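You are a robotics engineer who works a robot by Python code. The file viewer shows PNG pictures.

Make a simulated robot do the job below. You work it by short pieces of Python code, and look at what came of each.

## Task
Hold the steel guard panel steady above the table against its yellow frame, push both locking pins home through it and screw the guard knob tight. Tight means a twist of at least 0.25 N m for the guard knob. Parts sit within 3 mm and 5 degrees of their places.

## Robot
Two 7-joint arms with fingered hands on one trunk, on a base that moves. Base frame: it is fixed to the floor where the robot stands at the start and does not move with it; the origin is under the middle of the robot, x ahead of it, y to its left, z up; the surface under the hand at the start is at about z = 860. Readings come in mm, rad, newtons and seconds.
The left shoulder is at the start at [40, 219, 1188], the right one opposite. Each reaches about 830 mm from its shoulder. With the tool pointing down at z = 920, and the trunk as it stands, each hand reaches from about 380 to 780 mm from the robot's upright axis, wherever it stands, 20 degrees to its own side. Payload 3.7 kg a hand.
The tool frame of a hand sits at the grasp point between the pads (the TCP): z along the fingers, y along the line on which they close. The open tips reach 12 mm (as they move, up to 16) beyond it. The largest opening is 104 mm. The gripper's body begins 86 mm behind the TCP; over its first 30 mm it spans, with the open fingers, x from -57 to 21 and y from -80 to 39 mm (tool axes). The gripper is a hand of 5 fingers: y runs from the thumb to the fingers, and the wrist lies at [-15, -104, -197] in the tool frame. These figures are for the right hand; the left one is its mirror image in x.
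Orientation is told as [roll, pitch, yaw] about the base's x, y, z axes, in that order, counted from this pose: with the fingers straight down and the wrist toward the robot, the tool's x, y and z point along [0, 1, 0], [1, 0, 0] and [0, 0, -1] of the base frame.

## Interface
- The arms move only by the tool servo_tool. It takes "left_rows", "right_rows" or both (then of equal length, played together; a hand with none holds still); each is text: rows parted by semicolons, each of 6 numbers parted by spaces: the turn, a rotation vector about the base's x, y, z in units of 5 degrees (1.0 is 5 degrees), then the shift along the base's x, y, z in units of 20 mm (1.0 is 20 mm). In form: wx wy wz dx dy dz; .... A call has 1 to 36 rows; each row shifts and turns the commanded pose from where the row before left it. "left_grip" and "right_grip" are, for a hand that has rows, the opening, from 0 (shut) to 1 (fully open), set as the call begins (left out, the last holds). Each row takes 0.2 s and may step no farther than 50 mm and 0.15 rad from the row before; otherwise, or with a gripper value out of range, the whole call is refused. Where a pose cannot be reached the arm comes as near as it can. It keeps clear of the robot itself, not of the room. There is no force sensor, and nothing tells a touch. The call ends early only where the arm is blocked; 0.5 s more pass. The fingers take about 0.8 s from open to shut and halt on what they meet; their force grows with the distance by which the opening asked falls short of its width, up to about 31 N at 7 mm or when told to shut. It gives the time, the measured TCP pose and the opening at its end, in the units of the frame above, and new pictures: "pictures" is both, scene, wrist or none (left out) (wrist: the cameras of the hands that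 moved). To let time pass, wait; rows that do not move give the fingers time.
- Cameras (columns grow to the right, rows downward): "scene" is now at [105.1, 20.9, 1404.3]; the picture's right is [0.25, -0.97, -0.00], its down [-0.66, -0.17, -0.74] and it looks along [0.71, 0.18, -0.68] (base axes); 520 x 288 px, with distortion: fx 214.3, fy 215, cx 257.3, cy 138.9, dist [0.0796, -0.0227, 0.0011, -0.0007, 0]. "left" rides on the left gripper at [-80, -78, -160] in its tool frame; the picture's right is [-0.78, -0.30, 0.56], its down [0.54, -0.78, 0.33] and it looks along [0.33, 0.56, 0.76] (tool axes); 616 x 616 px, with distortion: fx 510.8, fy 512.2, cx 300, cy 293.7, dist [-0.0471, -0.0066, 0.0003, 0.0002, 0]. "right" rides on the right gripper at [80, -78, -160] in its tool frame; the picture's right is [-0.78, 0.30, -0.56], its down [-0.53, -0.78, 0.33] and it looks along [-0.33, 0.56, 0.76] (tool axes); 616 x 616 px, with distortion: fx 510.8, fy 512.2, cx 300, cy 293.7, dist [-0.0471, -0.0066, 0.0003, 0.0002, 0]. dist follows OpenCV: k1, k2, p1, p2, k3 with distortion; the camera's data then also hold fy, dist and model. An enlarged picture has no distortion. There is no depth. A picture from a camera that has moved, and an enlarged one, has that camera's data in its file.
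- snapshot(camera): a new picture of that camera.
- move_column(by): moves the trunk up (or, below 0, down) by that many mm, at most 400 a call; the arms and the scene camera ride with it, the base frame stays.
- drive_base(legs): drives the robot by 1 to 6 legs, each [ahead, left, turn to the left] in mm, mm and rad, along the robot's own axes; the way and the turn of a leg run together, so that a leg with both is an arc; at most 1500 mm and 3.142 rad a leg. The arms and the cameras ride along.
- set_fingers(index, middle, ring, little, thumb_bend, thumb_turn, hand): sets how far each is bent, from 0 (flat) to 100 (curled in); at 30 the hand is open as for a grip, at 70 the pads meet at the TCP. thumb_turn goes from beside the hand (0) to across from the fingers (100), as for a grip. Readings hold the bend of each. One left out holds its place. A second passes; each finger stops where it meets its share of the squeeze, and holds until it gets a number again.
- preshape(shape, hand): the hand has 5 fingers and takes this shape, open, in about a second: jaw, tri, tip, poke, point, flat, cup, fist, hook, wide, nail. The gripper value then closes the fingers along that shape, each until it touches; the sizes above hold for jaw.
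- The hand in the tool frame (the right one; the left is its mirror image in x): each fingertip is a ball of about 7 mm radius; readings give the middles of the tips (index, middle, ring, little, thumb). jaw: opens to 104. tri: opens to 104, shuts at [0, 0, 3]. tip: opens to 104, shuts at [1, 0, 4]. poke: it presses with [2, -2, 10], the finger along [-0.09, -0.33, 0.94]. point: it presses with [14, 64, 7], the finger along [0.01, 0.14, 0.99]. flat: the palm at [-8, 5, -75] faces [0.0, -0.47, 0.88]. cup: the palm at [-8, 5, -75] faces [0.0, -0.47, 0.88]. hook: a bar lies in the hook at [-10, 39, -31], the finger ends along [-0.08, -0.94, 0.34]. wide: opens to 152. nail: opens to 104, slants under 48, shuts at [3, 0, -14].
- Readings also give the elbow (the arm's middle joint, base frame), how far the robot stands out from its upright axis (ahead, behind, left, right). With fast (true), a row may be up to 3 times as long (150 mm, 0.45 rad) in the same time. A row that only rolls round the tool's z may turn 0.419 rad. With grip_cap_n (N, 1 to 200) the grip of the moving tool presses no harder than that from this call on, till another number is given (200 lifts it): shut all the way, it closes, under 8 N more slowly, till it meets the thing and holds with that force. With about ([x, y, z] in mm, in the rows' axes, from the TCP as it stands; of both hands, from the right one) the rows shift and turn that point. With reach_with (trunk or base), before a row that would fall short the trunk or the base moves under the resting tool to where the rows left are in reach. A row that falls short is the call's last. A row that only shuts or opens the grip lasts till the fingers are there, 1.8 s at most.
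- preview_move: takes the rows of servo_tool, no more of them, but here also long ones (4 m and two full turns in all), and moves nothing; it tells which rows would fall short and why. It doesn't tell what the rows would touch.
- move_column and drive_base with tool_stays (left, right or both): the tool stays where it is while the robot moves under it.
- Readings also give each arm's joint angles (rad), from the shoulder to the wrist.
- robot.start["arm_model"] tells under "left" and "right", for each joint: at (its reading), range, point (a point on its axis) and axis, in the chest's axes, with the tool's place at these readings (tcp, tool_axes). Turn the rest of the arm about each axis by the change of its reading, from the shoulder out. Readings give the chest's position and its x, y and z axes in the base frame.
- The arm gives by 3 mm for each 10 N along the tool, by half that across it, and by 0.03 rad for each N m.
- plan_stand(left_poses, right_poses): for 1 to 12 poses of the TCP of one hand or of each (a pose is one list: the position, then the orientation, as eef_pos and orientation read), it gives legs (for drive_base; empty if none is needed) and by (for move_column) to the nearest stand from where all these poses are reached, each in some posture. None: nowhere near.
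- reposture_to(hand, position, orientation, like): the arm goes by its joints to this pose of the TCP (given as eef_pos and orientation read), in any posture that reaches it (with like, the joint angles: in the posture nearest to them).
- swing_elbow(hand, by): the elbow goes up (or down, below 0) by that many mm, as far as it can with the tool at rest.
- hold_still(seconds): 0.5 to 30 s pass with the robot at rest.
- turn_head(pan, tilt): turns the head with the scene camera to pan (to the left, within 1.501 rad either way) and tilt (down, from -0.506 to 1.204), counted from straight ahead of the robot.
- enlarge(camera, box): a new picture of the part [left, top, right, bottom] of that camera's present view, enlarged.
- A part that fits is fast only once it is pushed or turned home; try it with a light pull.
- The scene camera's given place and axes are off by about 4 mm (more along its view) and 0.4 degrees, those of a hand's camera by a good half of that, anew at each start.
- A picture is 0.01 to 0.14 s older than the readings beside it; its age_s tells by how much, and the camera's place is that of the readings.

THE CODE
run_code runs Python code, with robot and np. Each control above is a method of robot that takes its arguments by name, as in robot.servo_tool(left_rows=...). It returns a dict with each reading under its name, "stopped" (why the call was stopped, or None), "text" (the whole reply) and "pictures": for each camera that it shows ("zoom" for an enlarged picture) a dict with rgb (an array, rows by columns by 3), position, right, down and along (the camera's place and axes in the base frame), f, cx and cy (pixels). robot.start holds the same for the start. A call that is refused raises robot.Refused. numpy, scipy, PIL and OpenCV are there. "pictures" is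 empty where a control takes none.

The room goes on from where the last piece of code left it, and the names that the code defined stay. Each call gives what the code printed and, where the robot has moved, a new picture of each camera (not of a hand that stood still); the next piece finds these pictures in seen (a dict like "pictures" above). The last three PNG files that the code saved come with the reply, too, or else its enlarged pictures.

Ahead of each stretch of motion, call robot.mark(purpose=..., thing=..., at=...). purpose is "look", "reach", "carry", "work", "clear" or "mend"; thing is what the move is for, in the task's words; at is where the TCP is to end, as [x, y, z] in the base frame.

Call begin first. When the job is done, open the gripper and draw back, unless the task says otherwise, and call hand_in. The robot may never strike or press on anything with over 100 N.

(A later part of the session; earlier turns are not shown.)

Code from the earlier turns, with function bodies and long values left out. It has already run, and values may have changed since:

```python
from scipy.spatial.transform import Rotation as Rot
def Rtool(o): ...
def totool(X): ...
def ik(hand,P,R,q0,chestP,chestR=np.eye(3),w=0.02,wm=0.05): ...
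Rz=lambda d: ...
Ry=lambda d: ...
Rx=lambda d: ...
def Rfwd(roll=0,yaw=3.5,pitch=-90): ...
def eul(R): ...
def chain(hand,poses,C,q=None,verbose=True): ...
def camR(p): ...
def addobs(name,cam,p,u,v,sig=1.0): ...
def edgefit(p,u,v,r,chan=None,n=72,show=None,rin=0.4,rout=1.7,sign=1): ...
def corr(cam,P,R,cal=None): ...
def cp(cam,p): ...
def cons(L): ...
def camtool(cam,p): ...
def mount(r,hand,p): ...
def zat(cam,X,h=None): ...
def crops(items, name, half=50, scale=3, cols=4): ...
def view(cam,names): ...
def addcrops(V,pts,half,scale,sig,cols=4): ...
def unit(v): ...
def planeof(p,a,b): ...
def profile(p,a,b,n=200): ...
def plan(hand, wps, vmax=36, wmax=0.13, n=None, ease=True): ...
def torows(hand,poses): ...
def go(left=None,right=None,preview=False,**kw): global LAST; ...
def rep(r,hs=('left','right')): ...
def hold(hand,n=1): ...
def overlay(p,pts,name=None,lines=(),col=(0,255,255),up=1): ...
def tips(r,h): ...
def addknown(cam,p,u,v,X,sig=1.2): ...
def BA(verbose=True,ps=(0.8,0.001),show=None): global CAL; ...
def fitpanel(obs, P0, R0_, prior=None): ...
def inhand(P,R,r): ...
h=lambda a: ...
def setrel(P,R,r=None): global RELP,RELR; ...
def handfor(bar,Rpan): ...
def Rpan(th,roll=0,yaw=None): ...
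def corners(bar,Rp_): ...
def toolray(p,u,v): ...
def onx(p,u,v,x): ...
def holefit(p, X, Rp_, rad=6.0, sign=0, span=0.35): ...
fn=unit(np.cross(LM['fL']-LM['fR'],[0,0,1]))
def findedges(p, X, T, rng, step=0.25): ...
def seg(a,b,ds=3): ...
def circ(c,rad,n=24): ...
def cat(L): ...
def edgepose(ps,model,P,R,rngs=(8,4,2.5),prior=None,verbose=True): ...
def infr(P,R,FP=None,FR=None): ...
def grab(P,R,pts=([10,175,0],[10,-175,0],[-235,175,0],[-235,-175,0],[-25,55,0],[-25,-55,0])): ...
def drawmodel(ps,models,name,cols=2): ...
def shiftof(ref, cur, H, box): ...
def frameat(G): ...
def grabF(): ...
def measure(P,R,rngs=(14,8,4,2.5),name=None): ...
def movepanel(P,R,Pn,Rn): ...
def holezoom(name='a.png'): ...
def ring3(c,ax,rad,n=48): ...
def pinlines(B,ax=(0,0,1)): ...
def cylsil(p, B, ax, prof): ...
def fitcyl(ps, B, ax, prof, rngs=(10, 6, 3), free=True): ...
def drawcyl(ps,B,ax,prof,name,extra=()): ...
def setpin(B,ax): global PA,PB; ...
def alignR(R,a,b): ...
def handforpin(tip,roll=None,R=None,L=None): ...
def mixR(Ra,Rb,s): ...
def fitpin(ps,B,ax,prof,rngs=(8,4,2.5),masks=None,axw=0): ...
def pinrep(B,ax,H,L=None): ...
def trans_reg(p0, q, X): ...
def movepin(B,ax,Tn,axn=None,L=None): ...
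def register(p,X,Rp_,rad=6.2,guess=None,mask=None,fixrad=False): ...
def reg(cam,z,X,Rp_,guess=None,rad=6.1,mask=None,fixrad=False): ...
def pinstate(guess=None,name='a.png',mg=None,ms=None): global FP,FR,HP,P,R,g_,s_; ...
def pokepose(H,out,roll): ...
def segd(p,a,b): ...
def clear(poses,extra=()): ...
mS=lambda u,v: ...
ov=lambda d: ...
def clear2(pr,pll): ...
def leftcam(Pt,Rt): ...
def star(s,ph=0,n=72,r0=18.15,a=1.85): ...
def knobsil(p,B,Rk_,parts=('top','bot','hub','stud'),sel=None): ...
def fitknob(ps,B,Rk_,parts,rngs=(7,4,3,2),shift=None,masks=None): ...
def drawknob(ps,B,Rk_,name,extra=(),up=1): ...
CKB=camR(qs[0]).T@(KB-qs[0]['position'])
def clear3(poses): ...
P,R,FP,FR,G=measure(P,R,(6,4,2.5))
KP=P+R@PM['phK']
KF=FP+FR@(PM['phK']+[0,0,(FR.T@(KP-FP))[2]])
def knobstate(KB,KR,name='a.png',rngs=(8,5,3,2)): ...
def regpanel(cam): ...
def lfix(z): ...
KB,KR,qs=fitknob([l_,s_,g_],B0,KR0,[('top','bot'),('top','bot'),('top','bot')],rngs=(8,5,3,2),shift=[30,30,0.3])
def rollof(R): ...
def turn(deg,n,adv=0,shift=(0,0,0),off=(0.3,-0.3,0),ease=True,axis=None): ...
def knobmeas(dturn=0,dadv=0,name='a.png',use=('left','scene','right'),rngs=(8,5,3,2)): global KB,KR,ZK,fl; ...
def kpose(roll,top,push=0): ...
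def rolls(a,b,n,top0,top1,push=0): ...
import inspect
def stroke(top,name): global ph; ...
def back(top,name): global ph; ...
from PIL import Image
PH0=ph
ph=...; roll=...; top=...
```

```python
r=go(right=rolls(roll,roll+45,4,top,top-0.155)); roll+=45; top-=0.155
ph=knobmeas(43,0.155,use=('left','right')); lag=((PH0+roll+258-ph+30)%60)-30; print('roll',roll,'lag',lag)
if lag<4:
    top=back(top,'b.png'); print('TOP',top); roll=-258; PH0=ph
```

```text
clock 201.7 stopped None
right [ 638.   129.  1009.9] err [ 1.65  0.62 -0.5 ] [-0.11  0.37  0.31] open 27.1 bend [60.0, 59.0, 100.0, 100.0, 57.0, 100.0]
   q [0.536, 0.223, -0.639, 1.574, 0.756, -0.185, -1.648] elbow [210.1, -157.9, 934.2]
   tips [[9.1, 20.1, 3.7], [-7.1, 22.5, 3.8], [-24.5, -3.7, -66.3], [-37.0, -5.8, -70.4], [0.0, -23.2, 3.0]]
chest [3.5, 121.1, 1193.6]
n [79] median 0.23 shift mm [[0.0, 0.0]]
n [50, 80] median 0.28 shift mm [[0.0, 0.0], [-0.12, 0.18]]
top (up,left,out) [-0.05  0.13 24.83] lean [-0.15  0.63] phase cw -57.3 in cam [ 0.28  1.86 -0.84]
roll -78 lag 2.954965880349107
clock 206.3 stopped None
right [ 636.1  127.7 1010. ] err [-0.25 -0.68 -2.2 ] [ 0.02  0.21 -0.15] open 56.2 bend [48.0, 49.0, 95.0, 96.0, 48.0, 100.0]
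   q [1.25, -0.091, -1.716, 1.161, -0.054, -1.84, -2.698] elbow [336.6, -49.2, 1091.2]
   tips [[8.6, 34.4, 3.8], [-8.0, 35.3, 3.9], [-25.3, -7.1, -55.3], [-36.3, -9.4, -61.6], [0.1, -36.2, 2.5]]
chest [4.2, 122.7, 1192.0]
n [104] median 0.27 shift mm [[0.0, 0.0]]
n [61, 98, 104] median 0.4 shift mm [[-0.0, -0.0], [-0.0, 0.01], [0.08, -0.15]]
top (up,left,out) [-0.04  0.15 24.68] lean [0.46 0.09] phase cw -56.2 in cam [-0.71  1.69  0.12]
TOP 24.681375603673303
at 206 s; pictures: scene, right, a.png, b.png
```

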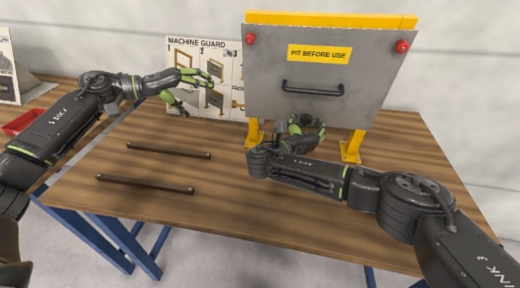

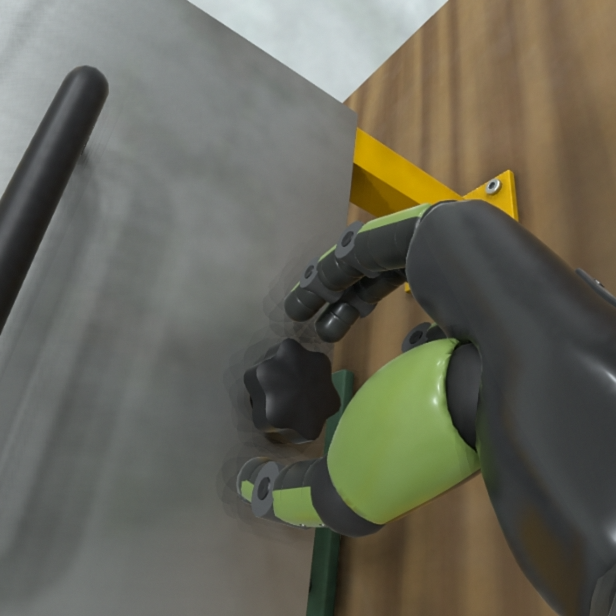

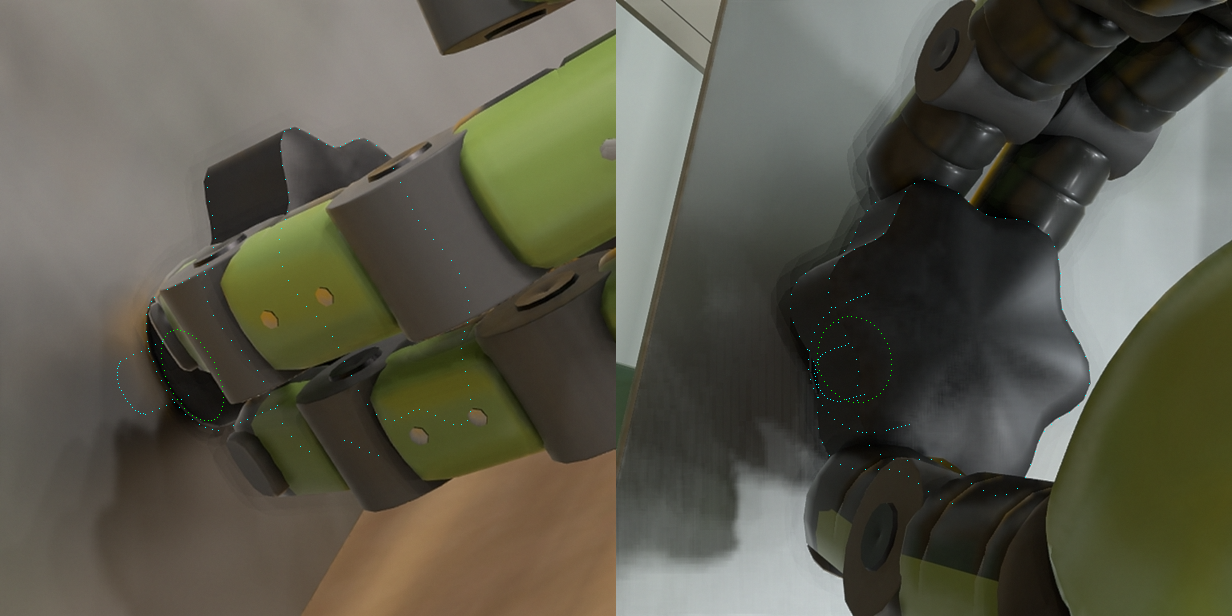

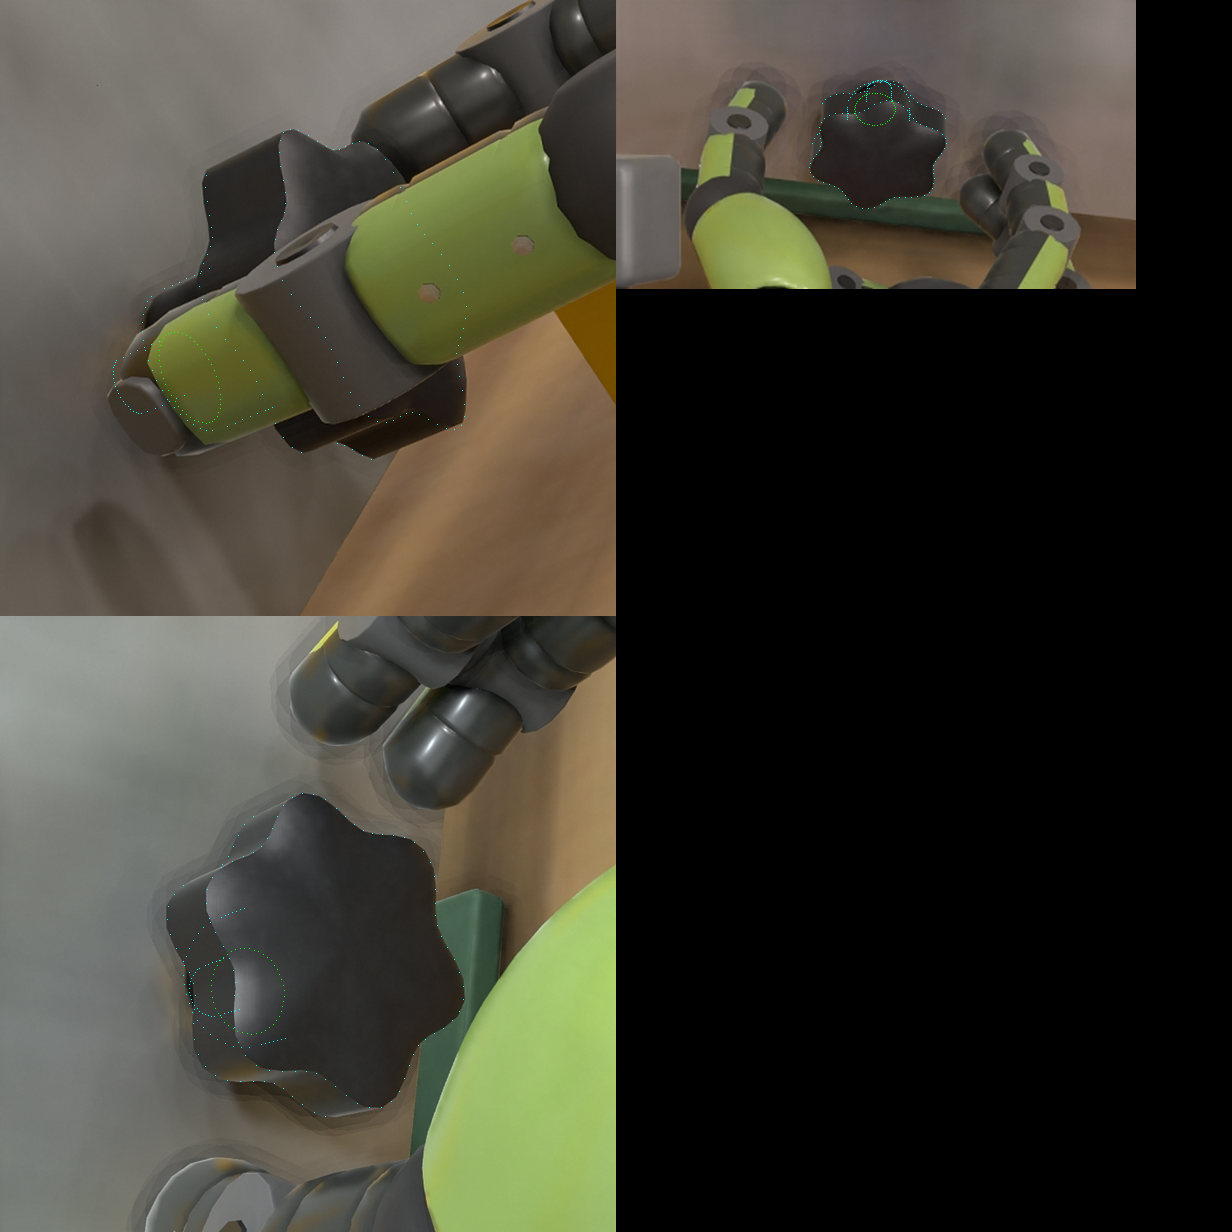

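```python
robot.mark(purpose='work',thing='guard knob',at=[float(x) for x in kpose(-78,top-0.62)[0]])
first=True
while roll<-78:
    rows=rolls(roll,roll+45,4,top,top-0.155)
    r=go(right=[kpose(-258,top)]*3+rows,right_grip=0.2) if first else go(right=rows)
    first=False; roll+=45; top-=0.155
    ph=knobmeas(43,0.155,use=('left','right')); lag=((PH0+roll+258-ph+30)%60)-30; print('roll',roll,'lag',lag)
    if abs(lag)>5.5: break
```

```text
clock 208.8 stopped None
right [ 636.8  126.8 1011.2] err [ 0.38 -1.59 -0.74] [ 0.28  0.23 -0.45] open 27.9 bend [60.0, 58.0, 100.0, 100.0, 57.0, 100.0]
   q [1.154, 0.038, -1.346, 1.391, 0.077, -1.662, -2.325] elbow [330.2, -88.5, 1067.5]
   tips [[9.1, 20.2, 4.3], [-9.7, 22.1, 5.1], [-25.6, -4.8, -65.3], [-37.5, -4.5, -71.0], [-0.2, -24.3, 2.7]]
chest [3.1, 121.6, 1193.1]
n [96] median 0.41 shift mm [[0.0, 0.0]]
n [65, 95] median 0.5 shift mm [[-0.0, -0.0], [0.58, 0.72]]
top (up,left,out) [-0.11 -0.89 24.08] lean [ 0.37 -1.53] phase cw -12.1 in cam [ 0.09  1.99 -1.55]
roll -213 lag 0.9202609810532536
clock 210.1 stopped None
right [ 637.3  126.5 1009.8] err [ 0.73 -1.9  -1.5 ] [0.2  0.56 0.01] open 27.9 bend [60.0, 58.0, 100.0, 100.0, 57.0, 100.0]
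   q [0.955, 0.171, -1.004, 1.6, 0.218, -1.323, -2.026] elbow [305.3, -135.1, 1022.0]
   tips [[9.1, 20.2, 4.3], [-7.3, 22.2, 3.6], [-25.2, -4.9, -66.5], [-37.5, -4.5, -71.0], [-0.2, -24.3, 2.7]]
chest [3.7, 121.9, 1192.9]
n [89] median 0.24 shift mm [[0.0, 0.0]]
n [91, 90] median 0.53 shift mm [[0.0, -0.0], [-0.95, -0.32]]
top (up,left,out) [ 0.34  0.57 24.77] lean [0.15 0.22] phase cw 33.4 in cam [-0.17  2.06  0.58]
roll -168 lag 0.42699526746621785
clock 211.4 stopped None
right [ 638.3  128.5 1009.5] err [ 1.58  0.09 -1.16] [ 0.2   0.39 -0.02] open 27.1 bend [60.0, 58.0, 100.0, 100.0, 57.0, 100.0]
   q [0.707, 0.237, -0.737, 1.674, 0.4, -0.812, -1.77] elbow [252.3, -159.8, 966.1]
   tips [[9.1, 20.2, 4.3], [-7.3, 22.2, 3.6], [-25.2, -4.9, -66.5], [-37.5, -4.5, -71.0], [-0.2, -24.3, 2.7]]
chest [3.7, 122.0, 1192.9]
n [87] median 0.25 shift mm [[0.0, 0.0]]
n [82, 86] median 0.42 shift mm [[-0.0, -0.0], [-0.31, -0.07]]
top (up,left,out) [ 0.24  0.3  24.6 ] lean [-0.03 -0.15] phase cw 78.3 in cam [-0.19  2.17  0.42]
roll -123 lag 0.5466630610806504
clock 212.8 stopped None
right [ 636.5  128.9 1008.8] err [-0.38  0.48 -1.6 ] [0.25 0.23 0.04] open 27.1 bend [60.0, 59.0, 100.0, 100.0, 57.0, 100.0]
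   q [0.534, 0.222, -0.639, 1.573, 0.744, -0.178, -1.634] elbow [214.1, -159.6, 934.2]
   tips [[10.0, 19.8, 4.1], [-7.3, 22.2, 3.6], [-25.2, -4.9, -66.5], [-37.5, -4.5, -71.0], [-0.2, -24.3, 2.7]]
chest [2.2, 122.3, 1192.3]
n [81] median 0.24 shift mm [[0.0, 0.0]]
n [41, 81] median 0.26 shift mm [[-0.0, -0.0], [0.54, -0.51]]
top (up,left,out) [-0.22 -0.45 23.95] lean [-0.33  0.25] phase cw 123.4 in cam [-0.52  2.21 -0.37]
roll -78 lag 0.375279756198978
at 213 s; pictures: scene, right, a.png
```

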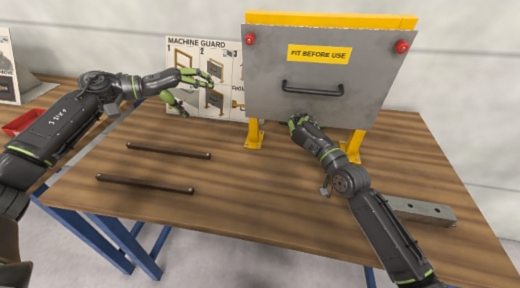

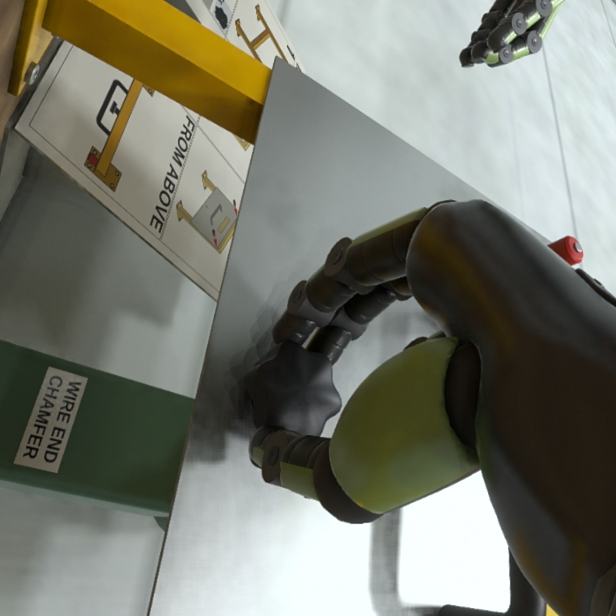

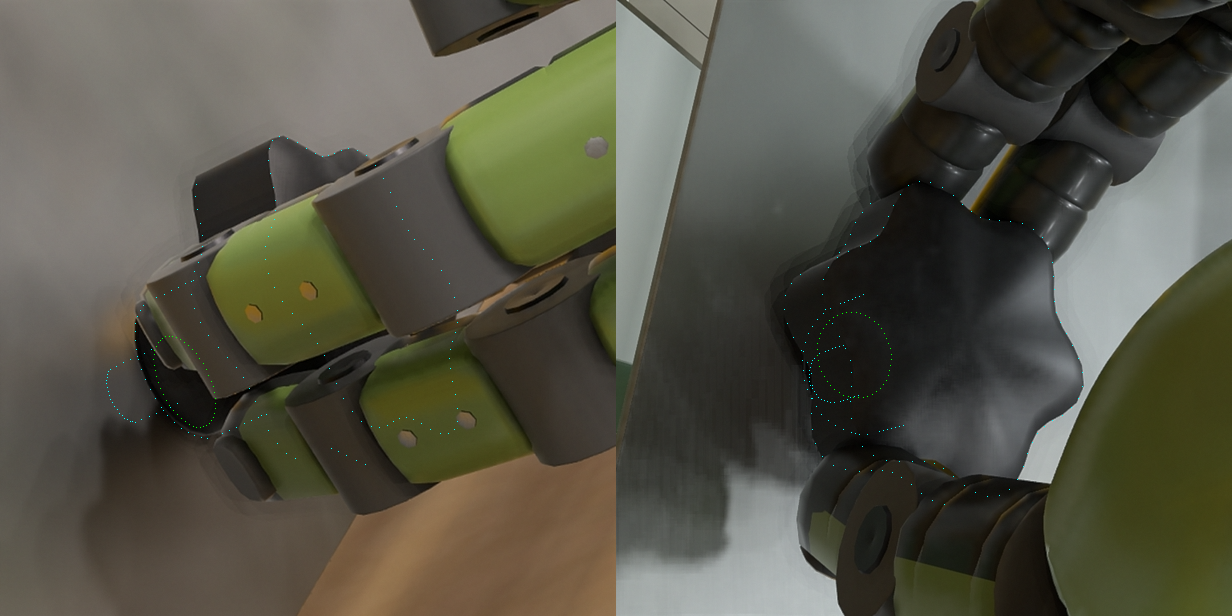

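```python
top=back(top,'b.png'); print('TOP',top); roll=-258; PH0=ph
robot.mark(purpose='work',thing='guard knob',at=[float(x) for x in kpose(-78,top-0.62)[0]])
first=True
while roll<-78:
    rows=rolls(roll,roll+45,4,top,top-0.155)
    r=go(right=[kpose(-258,top)]*3+rows,right_grip=0.2) if first else go(right=rows)
    first=False; roll+=45; top-=0.155
    ph=knobmeas(40,0.155,use=('left','right')); lag=((PH0+roll+258-ph+30)%60)-30; print('roll',roll,'lag',lag)
    if abs(lag)>4.5: break
```

```text
clock 216.9 stopped None
right [ 635.2  127.9 1012.4] err [-1.68 -0.52  0.2 ] [ 0.1  -0.12  0.  ] open 56.0 bend [48.0, 48.0, 95.0, 96.0, 49.0, 100.0]
   q [1.243, -0.087, -1.709, 1.162, -0.068, -1.834, -2.698] elbow [339.4, -52.1, 1093.1]
   tips [[9.3, 35.4, 3.9], [-8.6, 34.1, 3.8], [-25.0, -7.2, -55.0], [-35.2, -8.9, -61.7], [0.2, -36.8, 2.6]]
chest [3.9, 122.3, 1194.9]
n [104] median 0.29 shift mm [[0.0, 0.0]]
n [65, 97, 104] median 0.42 shift mm [[0.0, -0.0], [-0.0, -0.0], [-0.05, -0.16]]
top (up,left,out) [-0.02  0.19 24.07] lean [0.55 0.34] phase cw 123.5 in cam [-0.24  2.43  0.61]
TOP 24.06703706448058
clock 219.4 stopped None
right [ 636.4  125.4 1011.3] err [-0.63 -3.03 -0.64] [ 0.28  0.23 -0.5 ] open 27.0 bend [60.0, 58.0, 100.0, 100.0, 57.0, 100.0]
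   q [1.147, 0.035, -1.34, 1.386, 0.068, -1.66, -2.332] elbow [332.0, -91.9, 1067.1]
   tips [[8.6, 19.5, 3.8], [-7.8, 21.8, 4.4], [-25.2, -4.6, -66.4], [-37.2, -6.1, -69.5], [0.6, -23.6, 2.6]]
chest [2.9, 120.8, 1194.9]
n [94] median 0.25 shift mm [[-0.0, 0.0]]
n [66, 89] median 0.49 shift mm [[-0.0, 0.0], [-1.85, -2.64]]
top (up,left,out) [ 1.04  3.02 25.65] lean [ 0.38 -0.8 ] phase cw 165.7 in cam [-0.35  2.56  2.28]
roll -213 lag 2.8072033272239594
clock 220.7 stopped None
right [ 636.3  125.  1009.4] err [-0.88 -3.44 -1.9 ] [-0.45  0.22 -0.31] open 25.1 bend [60.0, 58.0, 100.0, 100.0, 58.0, 100.0]
   q [0.965, 0.175, -1.025, 1.6, 0.213, -1.328, -2.011] elbow [306.8, -136.1, 1025.6]
   tips [[9.8, 19.9, 3.4], [-9.1, 22.6, 4.6], [-25.2, -4.6, -66.4], [-37.2, -6.1, -69.5], [-1.9, -22.7, 2.6]]
chest [4.2, 121.5, 1193.8]
n [93] median 0.37 shift mm [[0.0, 0.0]]
n [90, 96] median 0.52 shift mm [[-0.0, 0.0], [-2.64, -1.78]]
top (up,left,out) [ 0.87  3.17 25.64] lean [0.26 0.47] phase cw -157.0 in cam [-0.21  2.17  0.92]
roll -168 lag 10.517301743697146
at 221 s; pictures: scene, right, b.png, a.png
```

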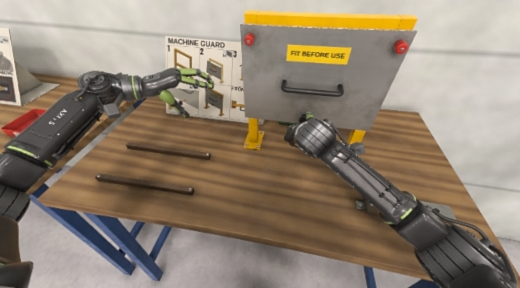

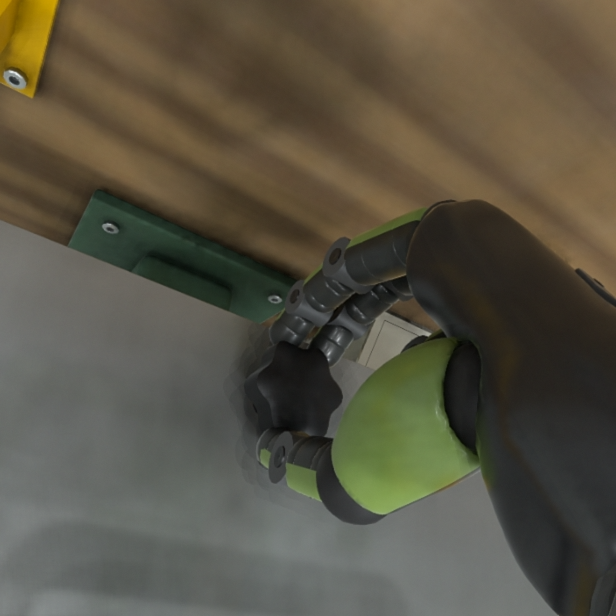

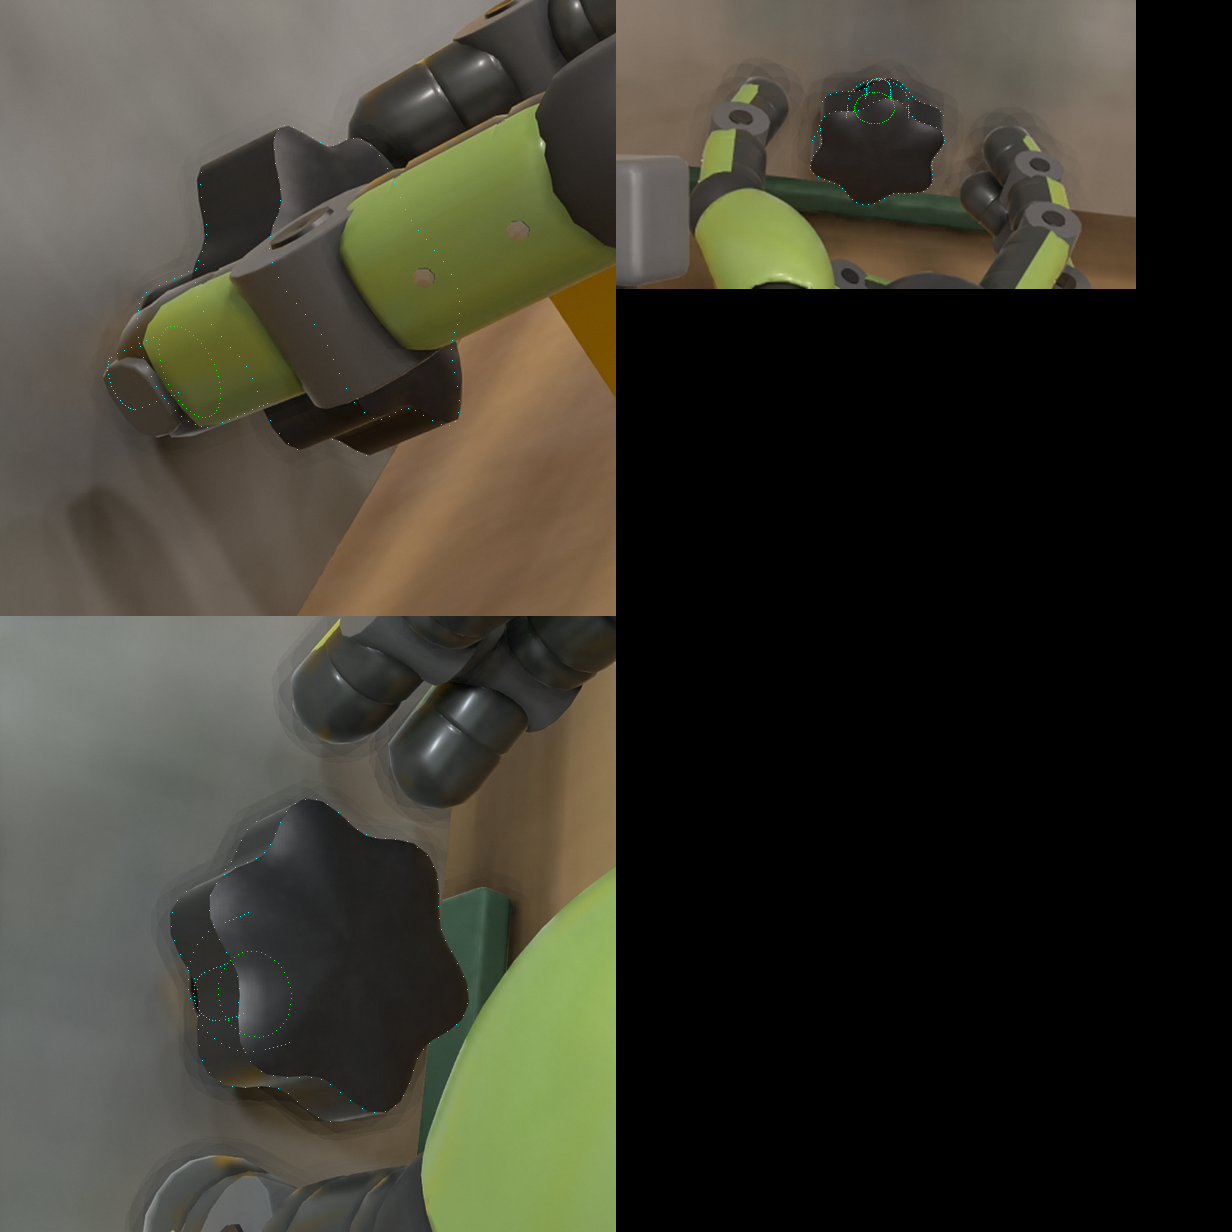

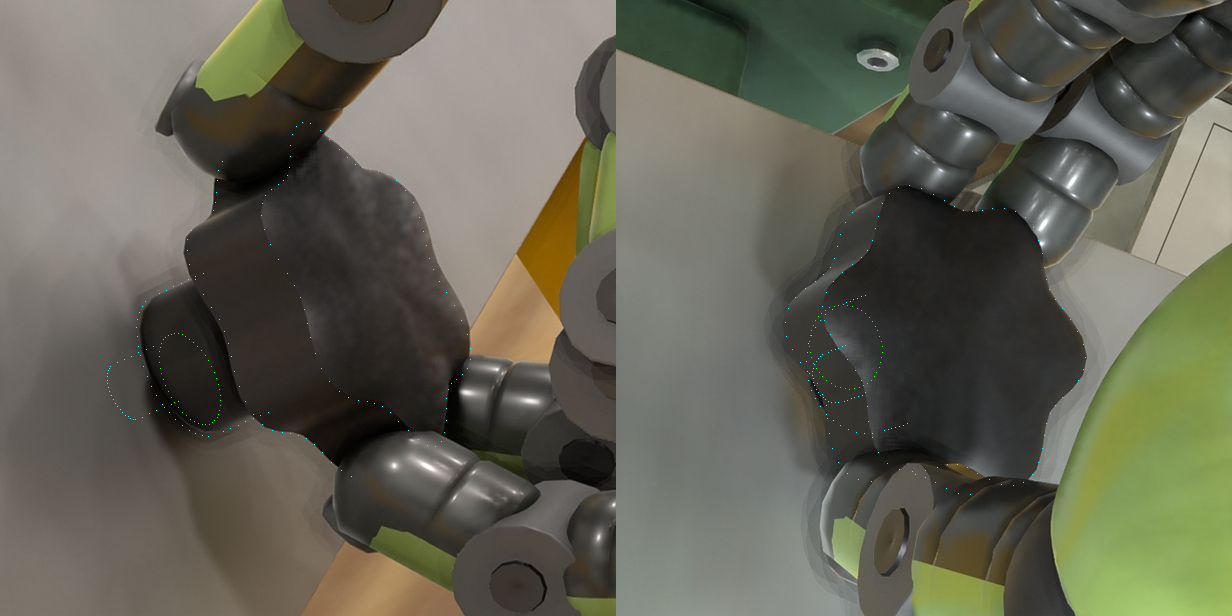

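```python
S0=robot.snapshot(camera='right')['pictures']['right']
robot.mark(purpose='work',thing='guard knob',at=[float(x) for x in kpose(roll+15,top)[0]])
r=go(right=rolls(roll,roll+15,4,top,top-0.03),right_grip=0.1); roll+=15; top-=0.03
S1=robot.snapshot(camera='right')['pictures']['right']
KB=KF+fn*23.8
ph1=ph
ph=knobmeas(8,0,use=('left','right')); lag=((PH0+roll+258-ph+30)%60)-30; print('roll',roll,'lag',lag,'knob turned',ph-ph1)
```

```text
clock 221.9 stopped None
right [ 637.4  126.5 1009.3] err [ 0.19 -1.94 -1.77] [-0.27  0.24  0.07] open 24.3 bend [60.0, 59.0, 100.0, 100.0, 58.0, 100.0]
   q [0.874, 0.201, -0.906, 1.642, 0.265, -1.175, -1.937] elbow [290.5, -146.4, 1002.2]
   tips [[9.1, 19.3, 4.4], [-9.5, 21.9, 3.4], [-25.2, -4.6, -66.4], [-37.2, -6.1, -69.5], [-1.9, -22.7, 2.6]]
chest [2.9, 120.5, 1193.9]
n [90] median 0.29 shift mm [[0.0, 0.0]]
Traceback (most recent call last):
  File "code129", line 7, in <module>
    ph=knobmeas(8,0,use=('left','right')); lag=((PH0+roll+258-ph+30)%60)-30; print('roll',roll,'lag',lag,'knob turned',ph-ph1)
  File "code114", line 12, in knobmeas
    KB,KR,qs=fitknob([ps[k] for k in use],B0,R0k,[('top','bot')]*len(use),rngs=rngs,shift=[0.3 if k=='right' else 30 for k in use])
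             ~~~~~~~^^^^^^^^^^^^^^^^^^^^^^^^^^^^^^^^^^^^^^^^^^^^^^^^^^^^^^^^^^^^^^^^^^^^^^^^^^^^^^^^^^^^^^^^^^^^^^^^^^^^^^^^^^^^^^^
  File "code106", line 28, in fitknob
    s=least_squares(f,np.r_[np.zeros(6),sh.ravel()],x_scale=[1,1,1,.02,.02,.02]+[1]*(2*len(ps)),loss='cauchy',f_scale=rng/5)
  File "code106", line 26, in f
    s_=x[6+2*i:8+2*i]; r.append(((proj(p,knobsil(p,B1,R1,parts[i],sel)[0][k])+s_*sc*5-uv)*n).sum(1)/sc); r.append(s_*shift[i])
                                         ~~~~~~~~~~~~~~~~~~~~~~~~~~~~~~~~^^^
IndexError: arrays used as indices must be of integer (or boolean) type
at 222 s; pictures: scene, right, 1147_zoom.png, 1148_zoom.png, 1149_zoom.png
```

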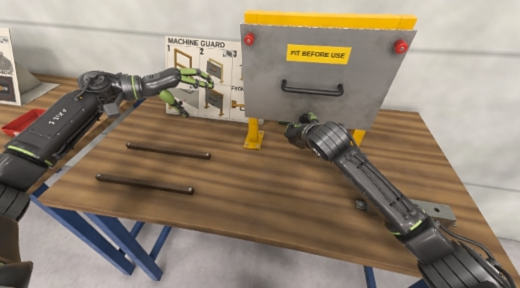

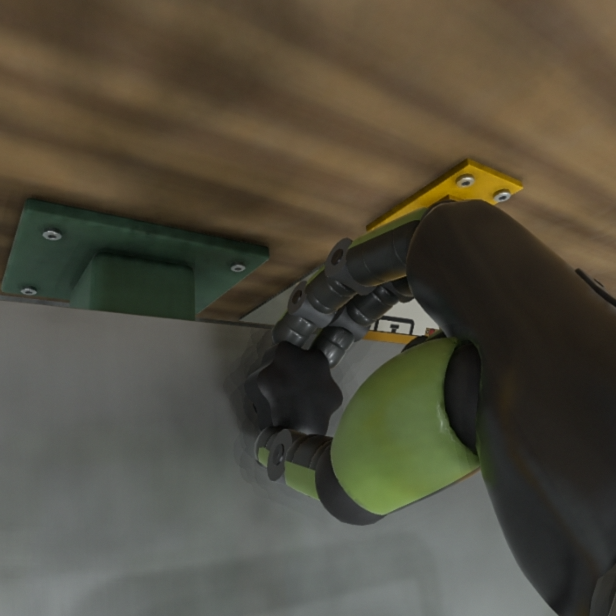

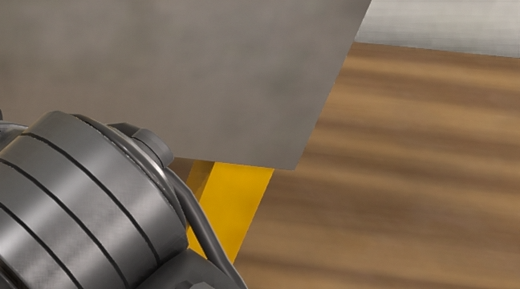

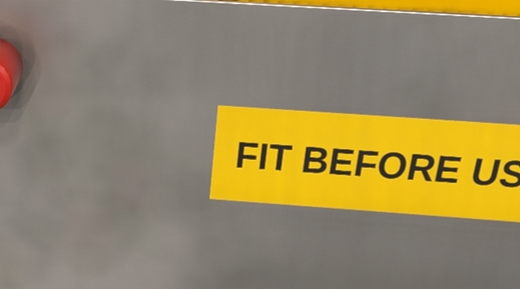

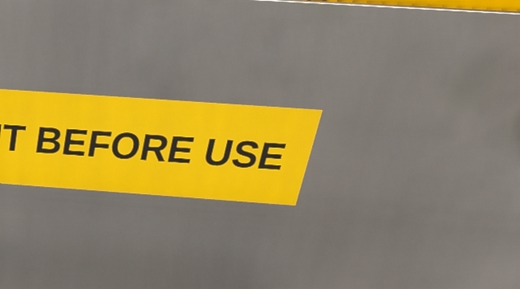

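```python
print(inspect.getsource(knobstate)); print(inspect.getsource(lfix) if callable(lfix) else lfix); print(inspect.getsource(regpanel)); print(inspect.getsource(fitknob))
gz,sz,lz=ZK
Image.fromarray(np.hstack([lz['rgb'],gz['rgb']])).save('a.png')
```

```text
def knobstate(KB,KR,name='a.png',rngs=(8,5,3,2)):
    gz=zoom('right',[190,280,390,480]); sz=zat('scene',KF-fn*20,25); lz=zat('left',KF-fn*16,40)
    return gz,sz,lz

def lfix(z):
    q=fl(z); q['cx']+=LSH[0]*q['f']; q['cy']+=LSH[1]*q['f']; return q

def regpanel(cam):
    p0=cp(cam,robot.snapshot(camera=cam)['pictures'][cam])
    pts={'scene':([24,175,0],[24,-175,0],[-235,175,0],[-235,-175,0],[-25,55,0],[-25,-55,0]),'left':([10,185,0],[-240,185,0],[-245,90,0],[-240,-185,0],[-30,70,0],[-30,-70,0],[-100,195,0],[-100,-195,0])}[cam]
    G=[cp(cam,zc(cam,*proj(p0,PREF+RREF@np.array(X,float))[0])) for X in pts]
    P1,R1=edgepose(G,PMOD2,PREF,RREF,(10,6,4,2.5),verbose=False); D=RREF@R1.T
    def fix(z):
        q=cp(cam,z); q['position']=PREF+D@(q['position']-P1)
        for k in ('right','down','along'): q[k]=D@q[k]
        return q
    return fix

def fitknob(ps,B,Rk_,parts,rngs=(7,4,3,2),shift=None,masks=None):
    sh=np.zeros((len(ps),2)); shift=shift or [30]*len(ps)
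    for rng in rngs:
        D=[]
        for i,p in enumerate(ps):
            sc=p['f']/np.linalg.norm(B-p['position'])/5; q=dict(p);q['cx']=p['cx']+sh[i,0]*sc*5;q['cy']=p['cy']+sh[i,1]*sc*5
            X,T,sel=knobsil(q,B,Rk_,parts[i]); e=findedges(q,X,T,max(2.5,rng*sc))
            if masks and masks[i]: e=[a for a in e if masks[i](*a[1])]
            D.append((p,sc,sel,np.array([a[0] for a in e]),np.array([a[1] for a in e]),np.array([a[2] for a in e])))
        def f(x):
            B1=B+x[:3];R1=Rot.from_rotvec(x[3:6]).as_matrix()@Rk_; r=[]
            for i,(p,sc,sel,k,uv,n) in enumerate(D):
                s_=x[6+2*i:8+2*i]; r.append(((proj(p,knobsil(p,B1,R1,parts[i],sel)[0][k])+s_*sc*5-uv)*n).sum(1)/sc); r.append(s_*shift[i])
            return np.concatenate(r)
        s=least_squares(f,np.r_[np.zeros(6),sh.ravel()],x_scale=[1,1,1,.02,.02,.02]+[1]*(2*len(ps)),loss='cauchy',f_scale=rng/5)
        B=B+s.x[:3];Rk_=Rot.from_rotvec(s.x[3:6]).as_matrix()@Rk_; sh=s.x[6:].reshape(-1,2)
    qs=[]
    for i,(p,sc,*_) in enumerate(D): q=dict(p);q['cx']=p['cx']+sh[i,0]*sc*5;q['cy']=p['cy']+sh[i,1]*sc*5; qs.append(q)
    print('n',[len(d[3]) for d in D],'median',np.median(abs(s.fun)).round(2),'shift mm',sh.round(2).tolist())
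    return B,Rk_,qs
at 222 s; pictures: a.png
```

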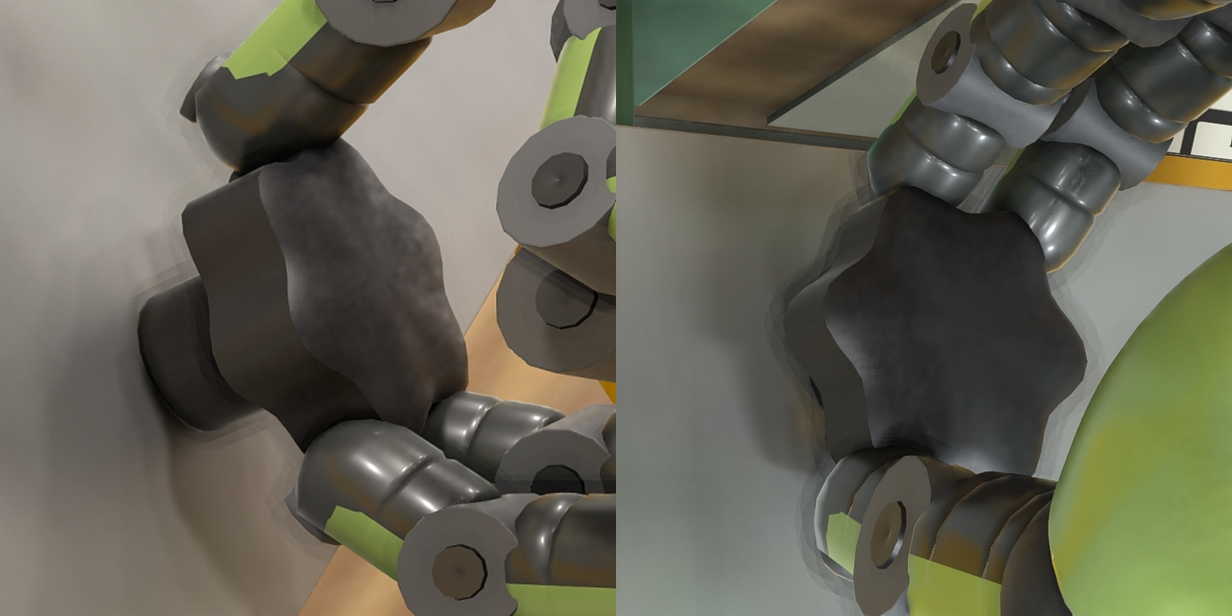

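```python
def phase2(dturn,name='a.png'):
    global KB,KR,ZK
    gz,sz,lz=knobstate(KB,KR); ZK=(gz,sz,lz)
    B0=KF+fn*23.8; R0k=Rot.from_rotvec(fn*np.radians(dturn)).as_matrix()@alignR(KR,KR[:,2],fn)
    g_=cp('right',gz); g0=g_['position'].copy()
    b,_,_=fitknob([g_],g_['position']+camR(g_)@CKB,R0k,[('top','bot')],rngs=(14,8,4,2))
    g_['position']=g0+(B0-b)
    l_=cp('left',lz)
    KB,KR,qs=fitknob([l_,g_],B0,R0k,[('top','bot')]*2,rngs=(8,5,3,2),shift=[0.1,0.3])
    p=np.degrees(np.arctan2(KR[:,0]@-FR[:,1],KR[:,0]@FR[:,0]))
    print('phase',round(p,1),'lean',np.degrees(FR.T@KR[:,2])[:2]); drawknob(qs,KB,KR,name,[ring3(KP,fn,5.85)]); return p
ph=phase2(14,'b.png'); print('lag',((PH0+roll+258-ph+30)%60)-30,'turned',ph-ph1)
robot.mark(purpose='work',thing='guard knob',at=[float(x) for x in kpose(roll+20,top)[0]])
r=go(right=rolls(roll,roll+20,5,top,top-0.03)); roll+=20; top-=0.03
S2=robot.snapshot(camera='right')['pictures']['right']
ph1=ph
ph=phase2(12); lag=((PH0+roll+258-ph+30)%60)-30; print('roll',roll,'lag',lag,'knob turned',ph-ph1)
```

```text
n [90] median 0.3 shift mm [[0.0, 0.0]]
Traceback (most recent call last):
  File "code131", line 12, in <module>
    ph=phase2(14,'b.png'); print('lag',((PH0+roll+258-ph+30)%60)-30,'turned',ph-ph1)
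  File "code131", line 9, in phase2
    KB,KR,qs=fitknob([l_,g_],B0,R0k,[('top','bot')]*2,rngs=(8,5,3,2),shift=[0.1,0.3])
             ~~~~~~~^^^^^^^^^^^^^^^^^^^^^^^^^^^^^^^^^^^^^^^^^^^^^^^^^^^^^^^^^^^^^^^^^
  File "code106", line 28, in fitknob
    s=least_squares(f,np.r_[np.zeros(6),sh.ravel()],x_scale=[1,1,1,.02,.02,.02]+[1]*(2*len(ps)),loss='cauchy',f_scale=rng/5)
  File "code106", line 26, in f
    s_=x[6+2*i:8+2*i]; r.append(((proj(p,knobsil(p,B1,R1,parts[i],sel)[0][k])+s_*sc*5-uv)*n).sum(1)/sc); r.append(s_*shift[i])
                                         ~~~~~~~~~~~~~~~~~~~~~~~~~~~~~~~~^^^
IndexError: arrays used as indices must be of integer (or boolean) type
at 222 s; pictures: 1151_zoom.png, 1153_zoom.png, 1155_zoom.png
```

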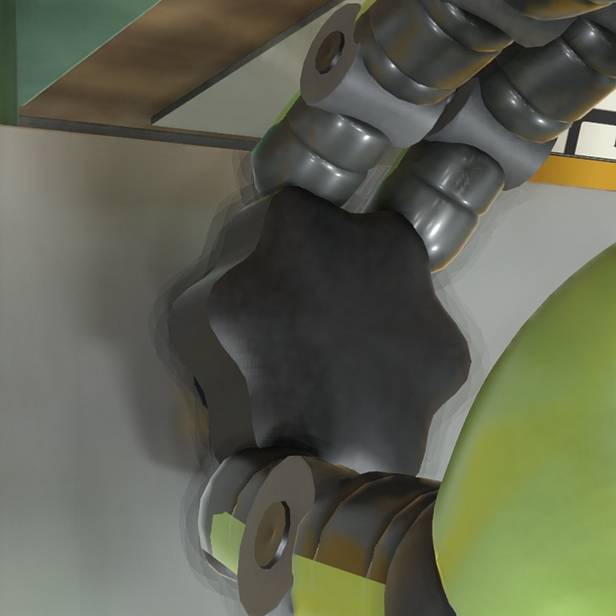

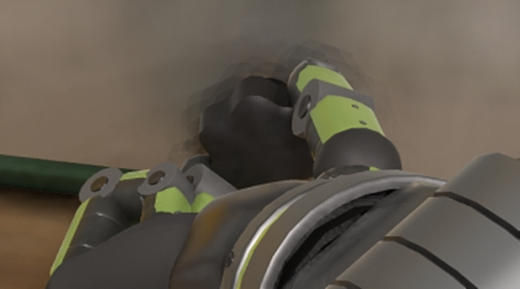

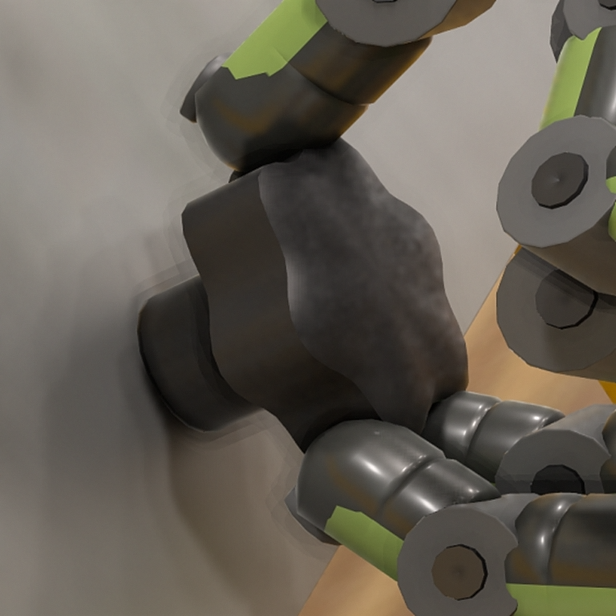

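```python
def phase1(dturn,name='a.png'):
    global KR,ZK
    gz,sz,lz=knobstate(KB,KR); ZK=(gz,sz,lz)
    R0k=Rot.from_rotvec(fn*np.radians(dturn)).as_matrix()@alignR(KR,KR[:,2],fn)
    g_=cp('right',gz)
    b,KR,qs=fitknob([g_],g_['position']+camR(g_)@CKB,R0k,[('top','bot')],rngs=(14,8,4,2))
    p=np.degrees(np.arctan2(KR[:,0]@-FR[:,1],KR[:,0]@FR[:,0]))
    print('phase',round(p,1),'lean',np.degrees(FR.T@KR[:,2])[:2]); drawknob(qs,b,KR,name,[]); return p
print(ph1, np.degrees(np.arctan2(KR[:,0]@-FR[:,1],KR[:,0]@FR[:,0])))
ph=phase1(14,'b.png'); print('lag',((PH0+roll+258-ph+30)%60)-30,'turned',ph-ph1)
LZ1=ZK[2]
```

```text
-156.9866750959572 -156.9866750959572
n [90] median 0.31 shift mm [[0.0, 0.0]]
phase -141.1 lean [ 0.29 -0.55]
lag 9.675113465378217 turned 15.842188278318929
at 222 s; pictures: b.png
```

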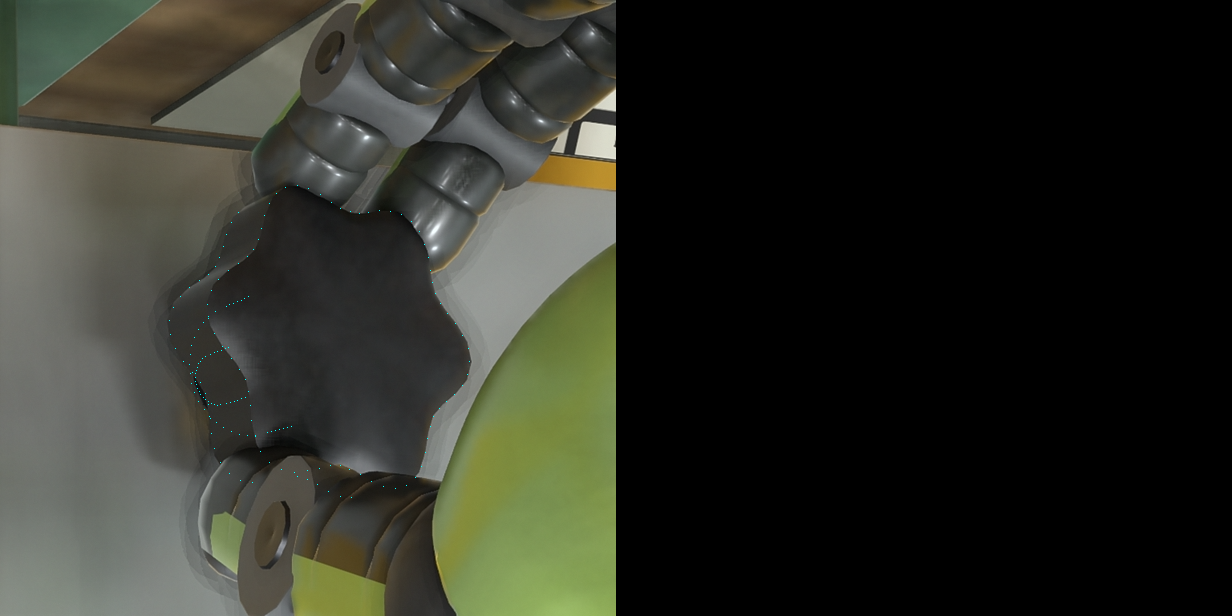

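```python
def more(d,n=5,name='a.png'):
    global roll,top,ph,r
    robot.mark(purpose='work',thing='guard knob',at=[float(x) for x in kpose(roll+d,top)[0]])
    r=go(right=rolls(roll,roll+d,n,top,top-0.002*d)); roll+=d; top-=0.002*d
    p1=ph; ph=phase1(d*0.6,name); lag=((PH0+roll+258-ph+30)%60)-30; print('roll',roll,'lag',lag,'knob turned',ph-p1)
    return robot.snapshot(camera='right')['pictures']['right']
S2=more(20)
Image.fromarray(np.hstack([LZ1['rgb'],ZK[2]['rgb']])).save('b.png')
```

```text
clock 223.3 stopped None
right [ 636.6  126.6 1008.5] err [-0.65 -1.84 -2.28] [-0.61  0.16 -0.08] open 24.0 bend [60.0, 59.0, 100.0, 100.0, 58.0, 100.0]
   q [0.764, 0.227, -0.789, 1.67, 0.342, -0.948, -1.827] elbow [266.4, -156.2, 979.5]
   tips [[9.1, 19.3, 4.4], [-9.5, 21.9, 3.4], [-25.2, -4.6, -66.4], [-37.2, -6.1, -69.5], [-1.9, -22.7, 2.6]]
chest [2.8, 120.6, 1193.9]
n [83] median 0.26 shift mm [[0.0, 0.0]]
phase -122.7 lean [ 0.25 -0.2 ]
roll -133 lag 11.189180436322317 knob turned 18.485933029055886
at 223 s; pictures: scene, right, a.png, b.png
```

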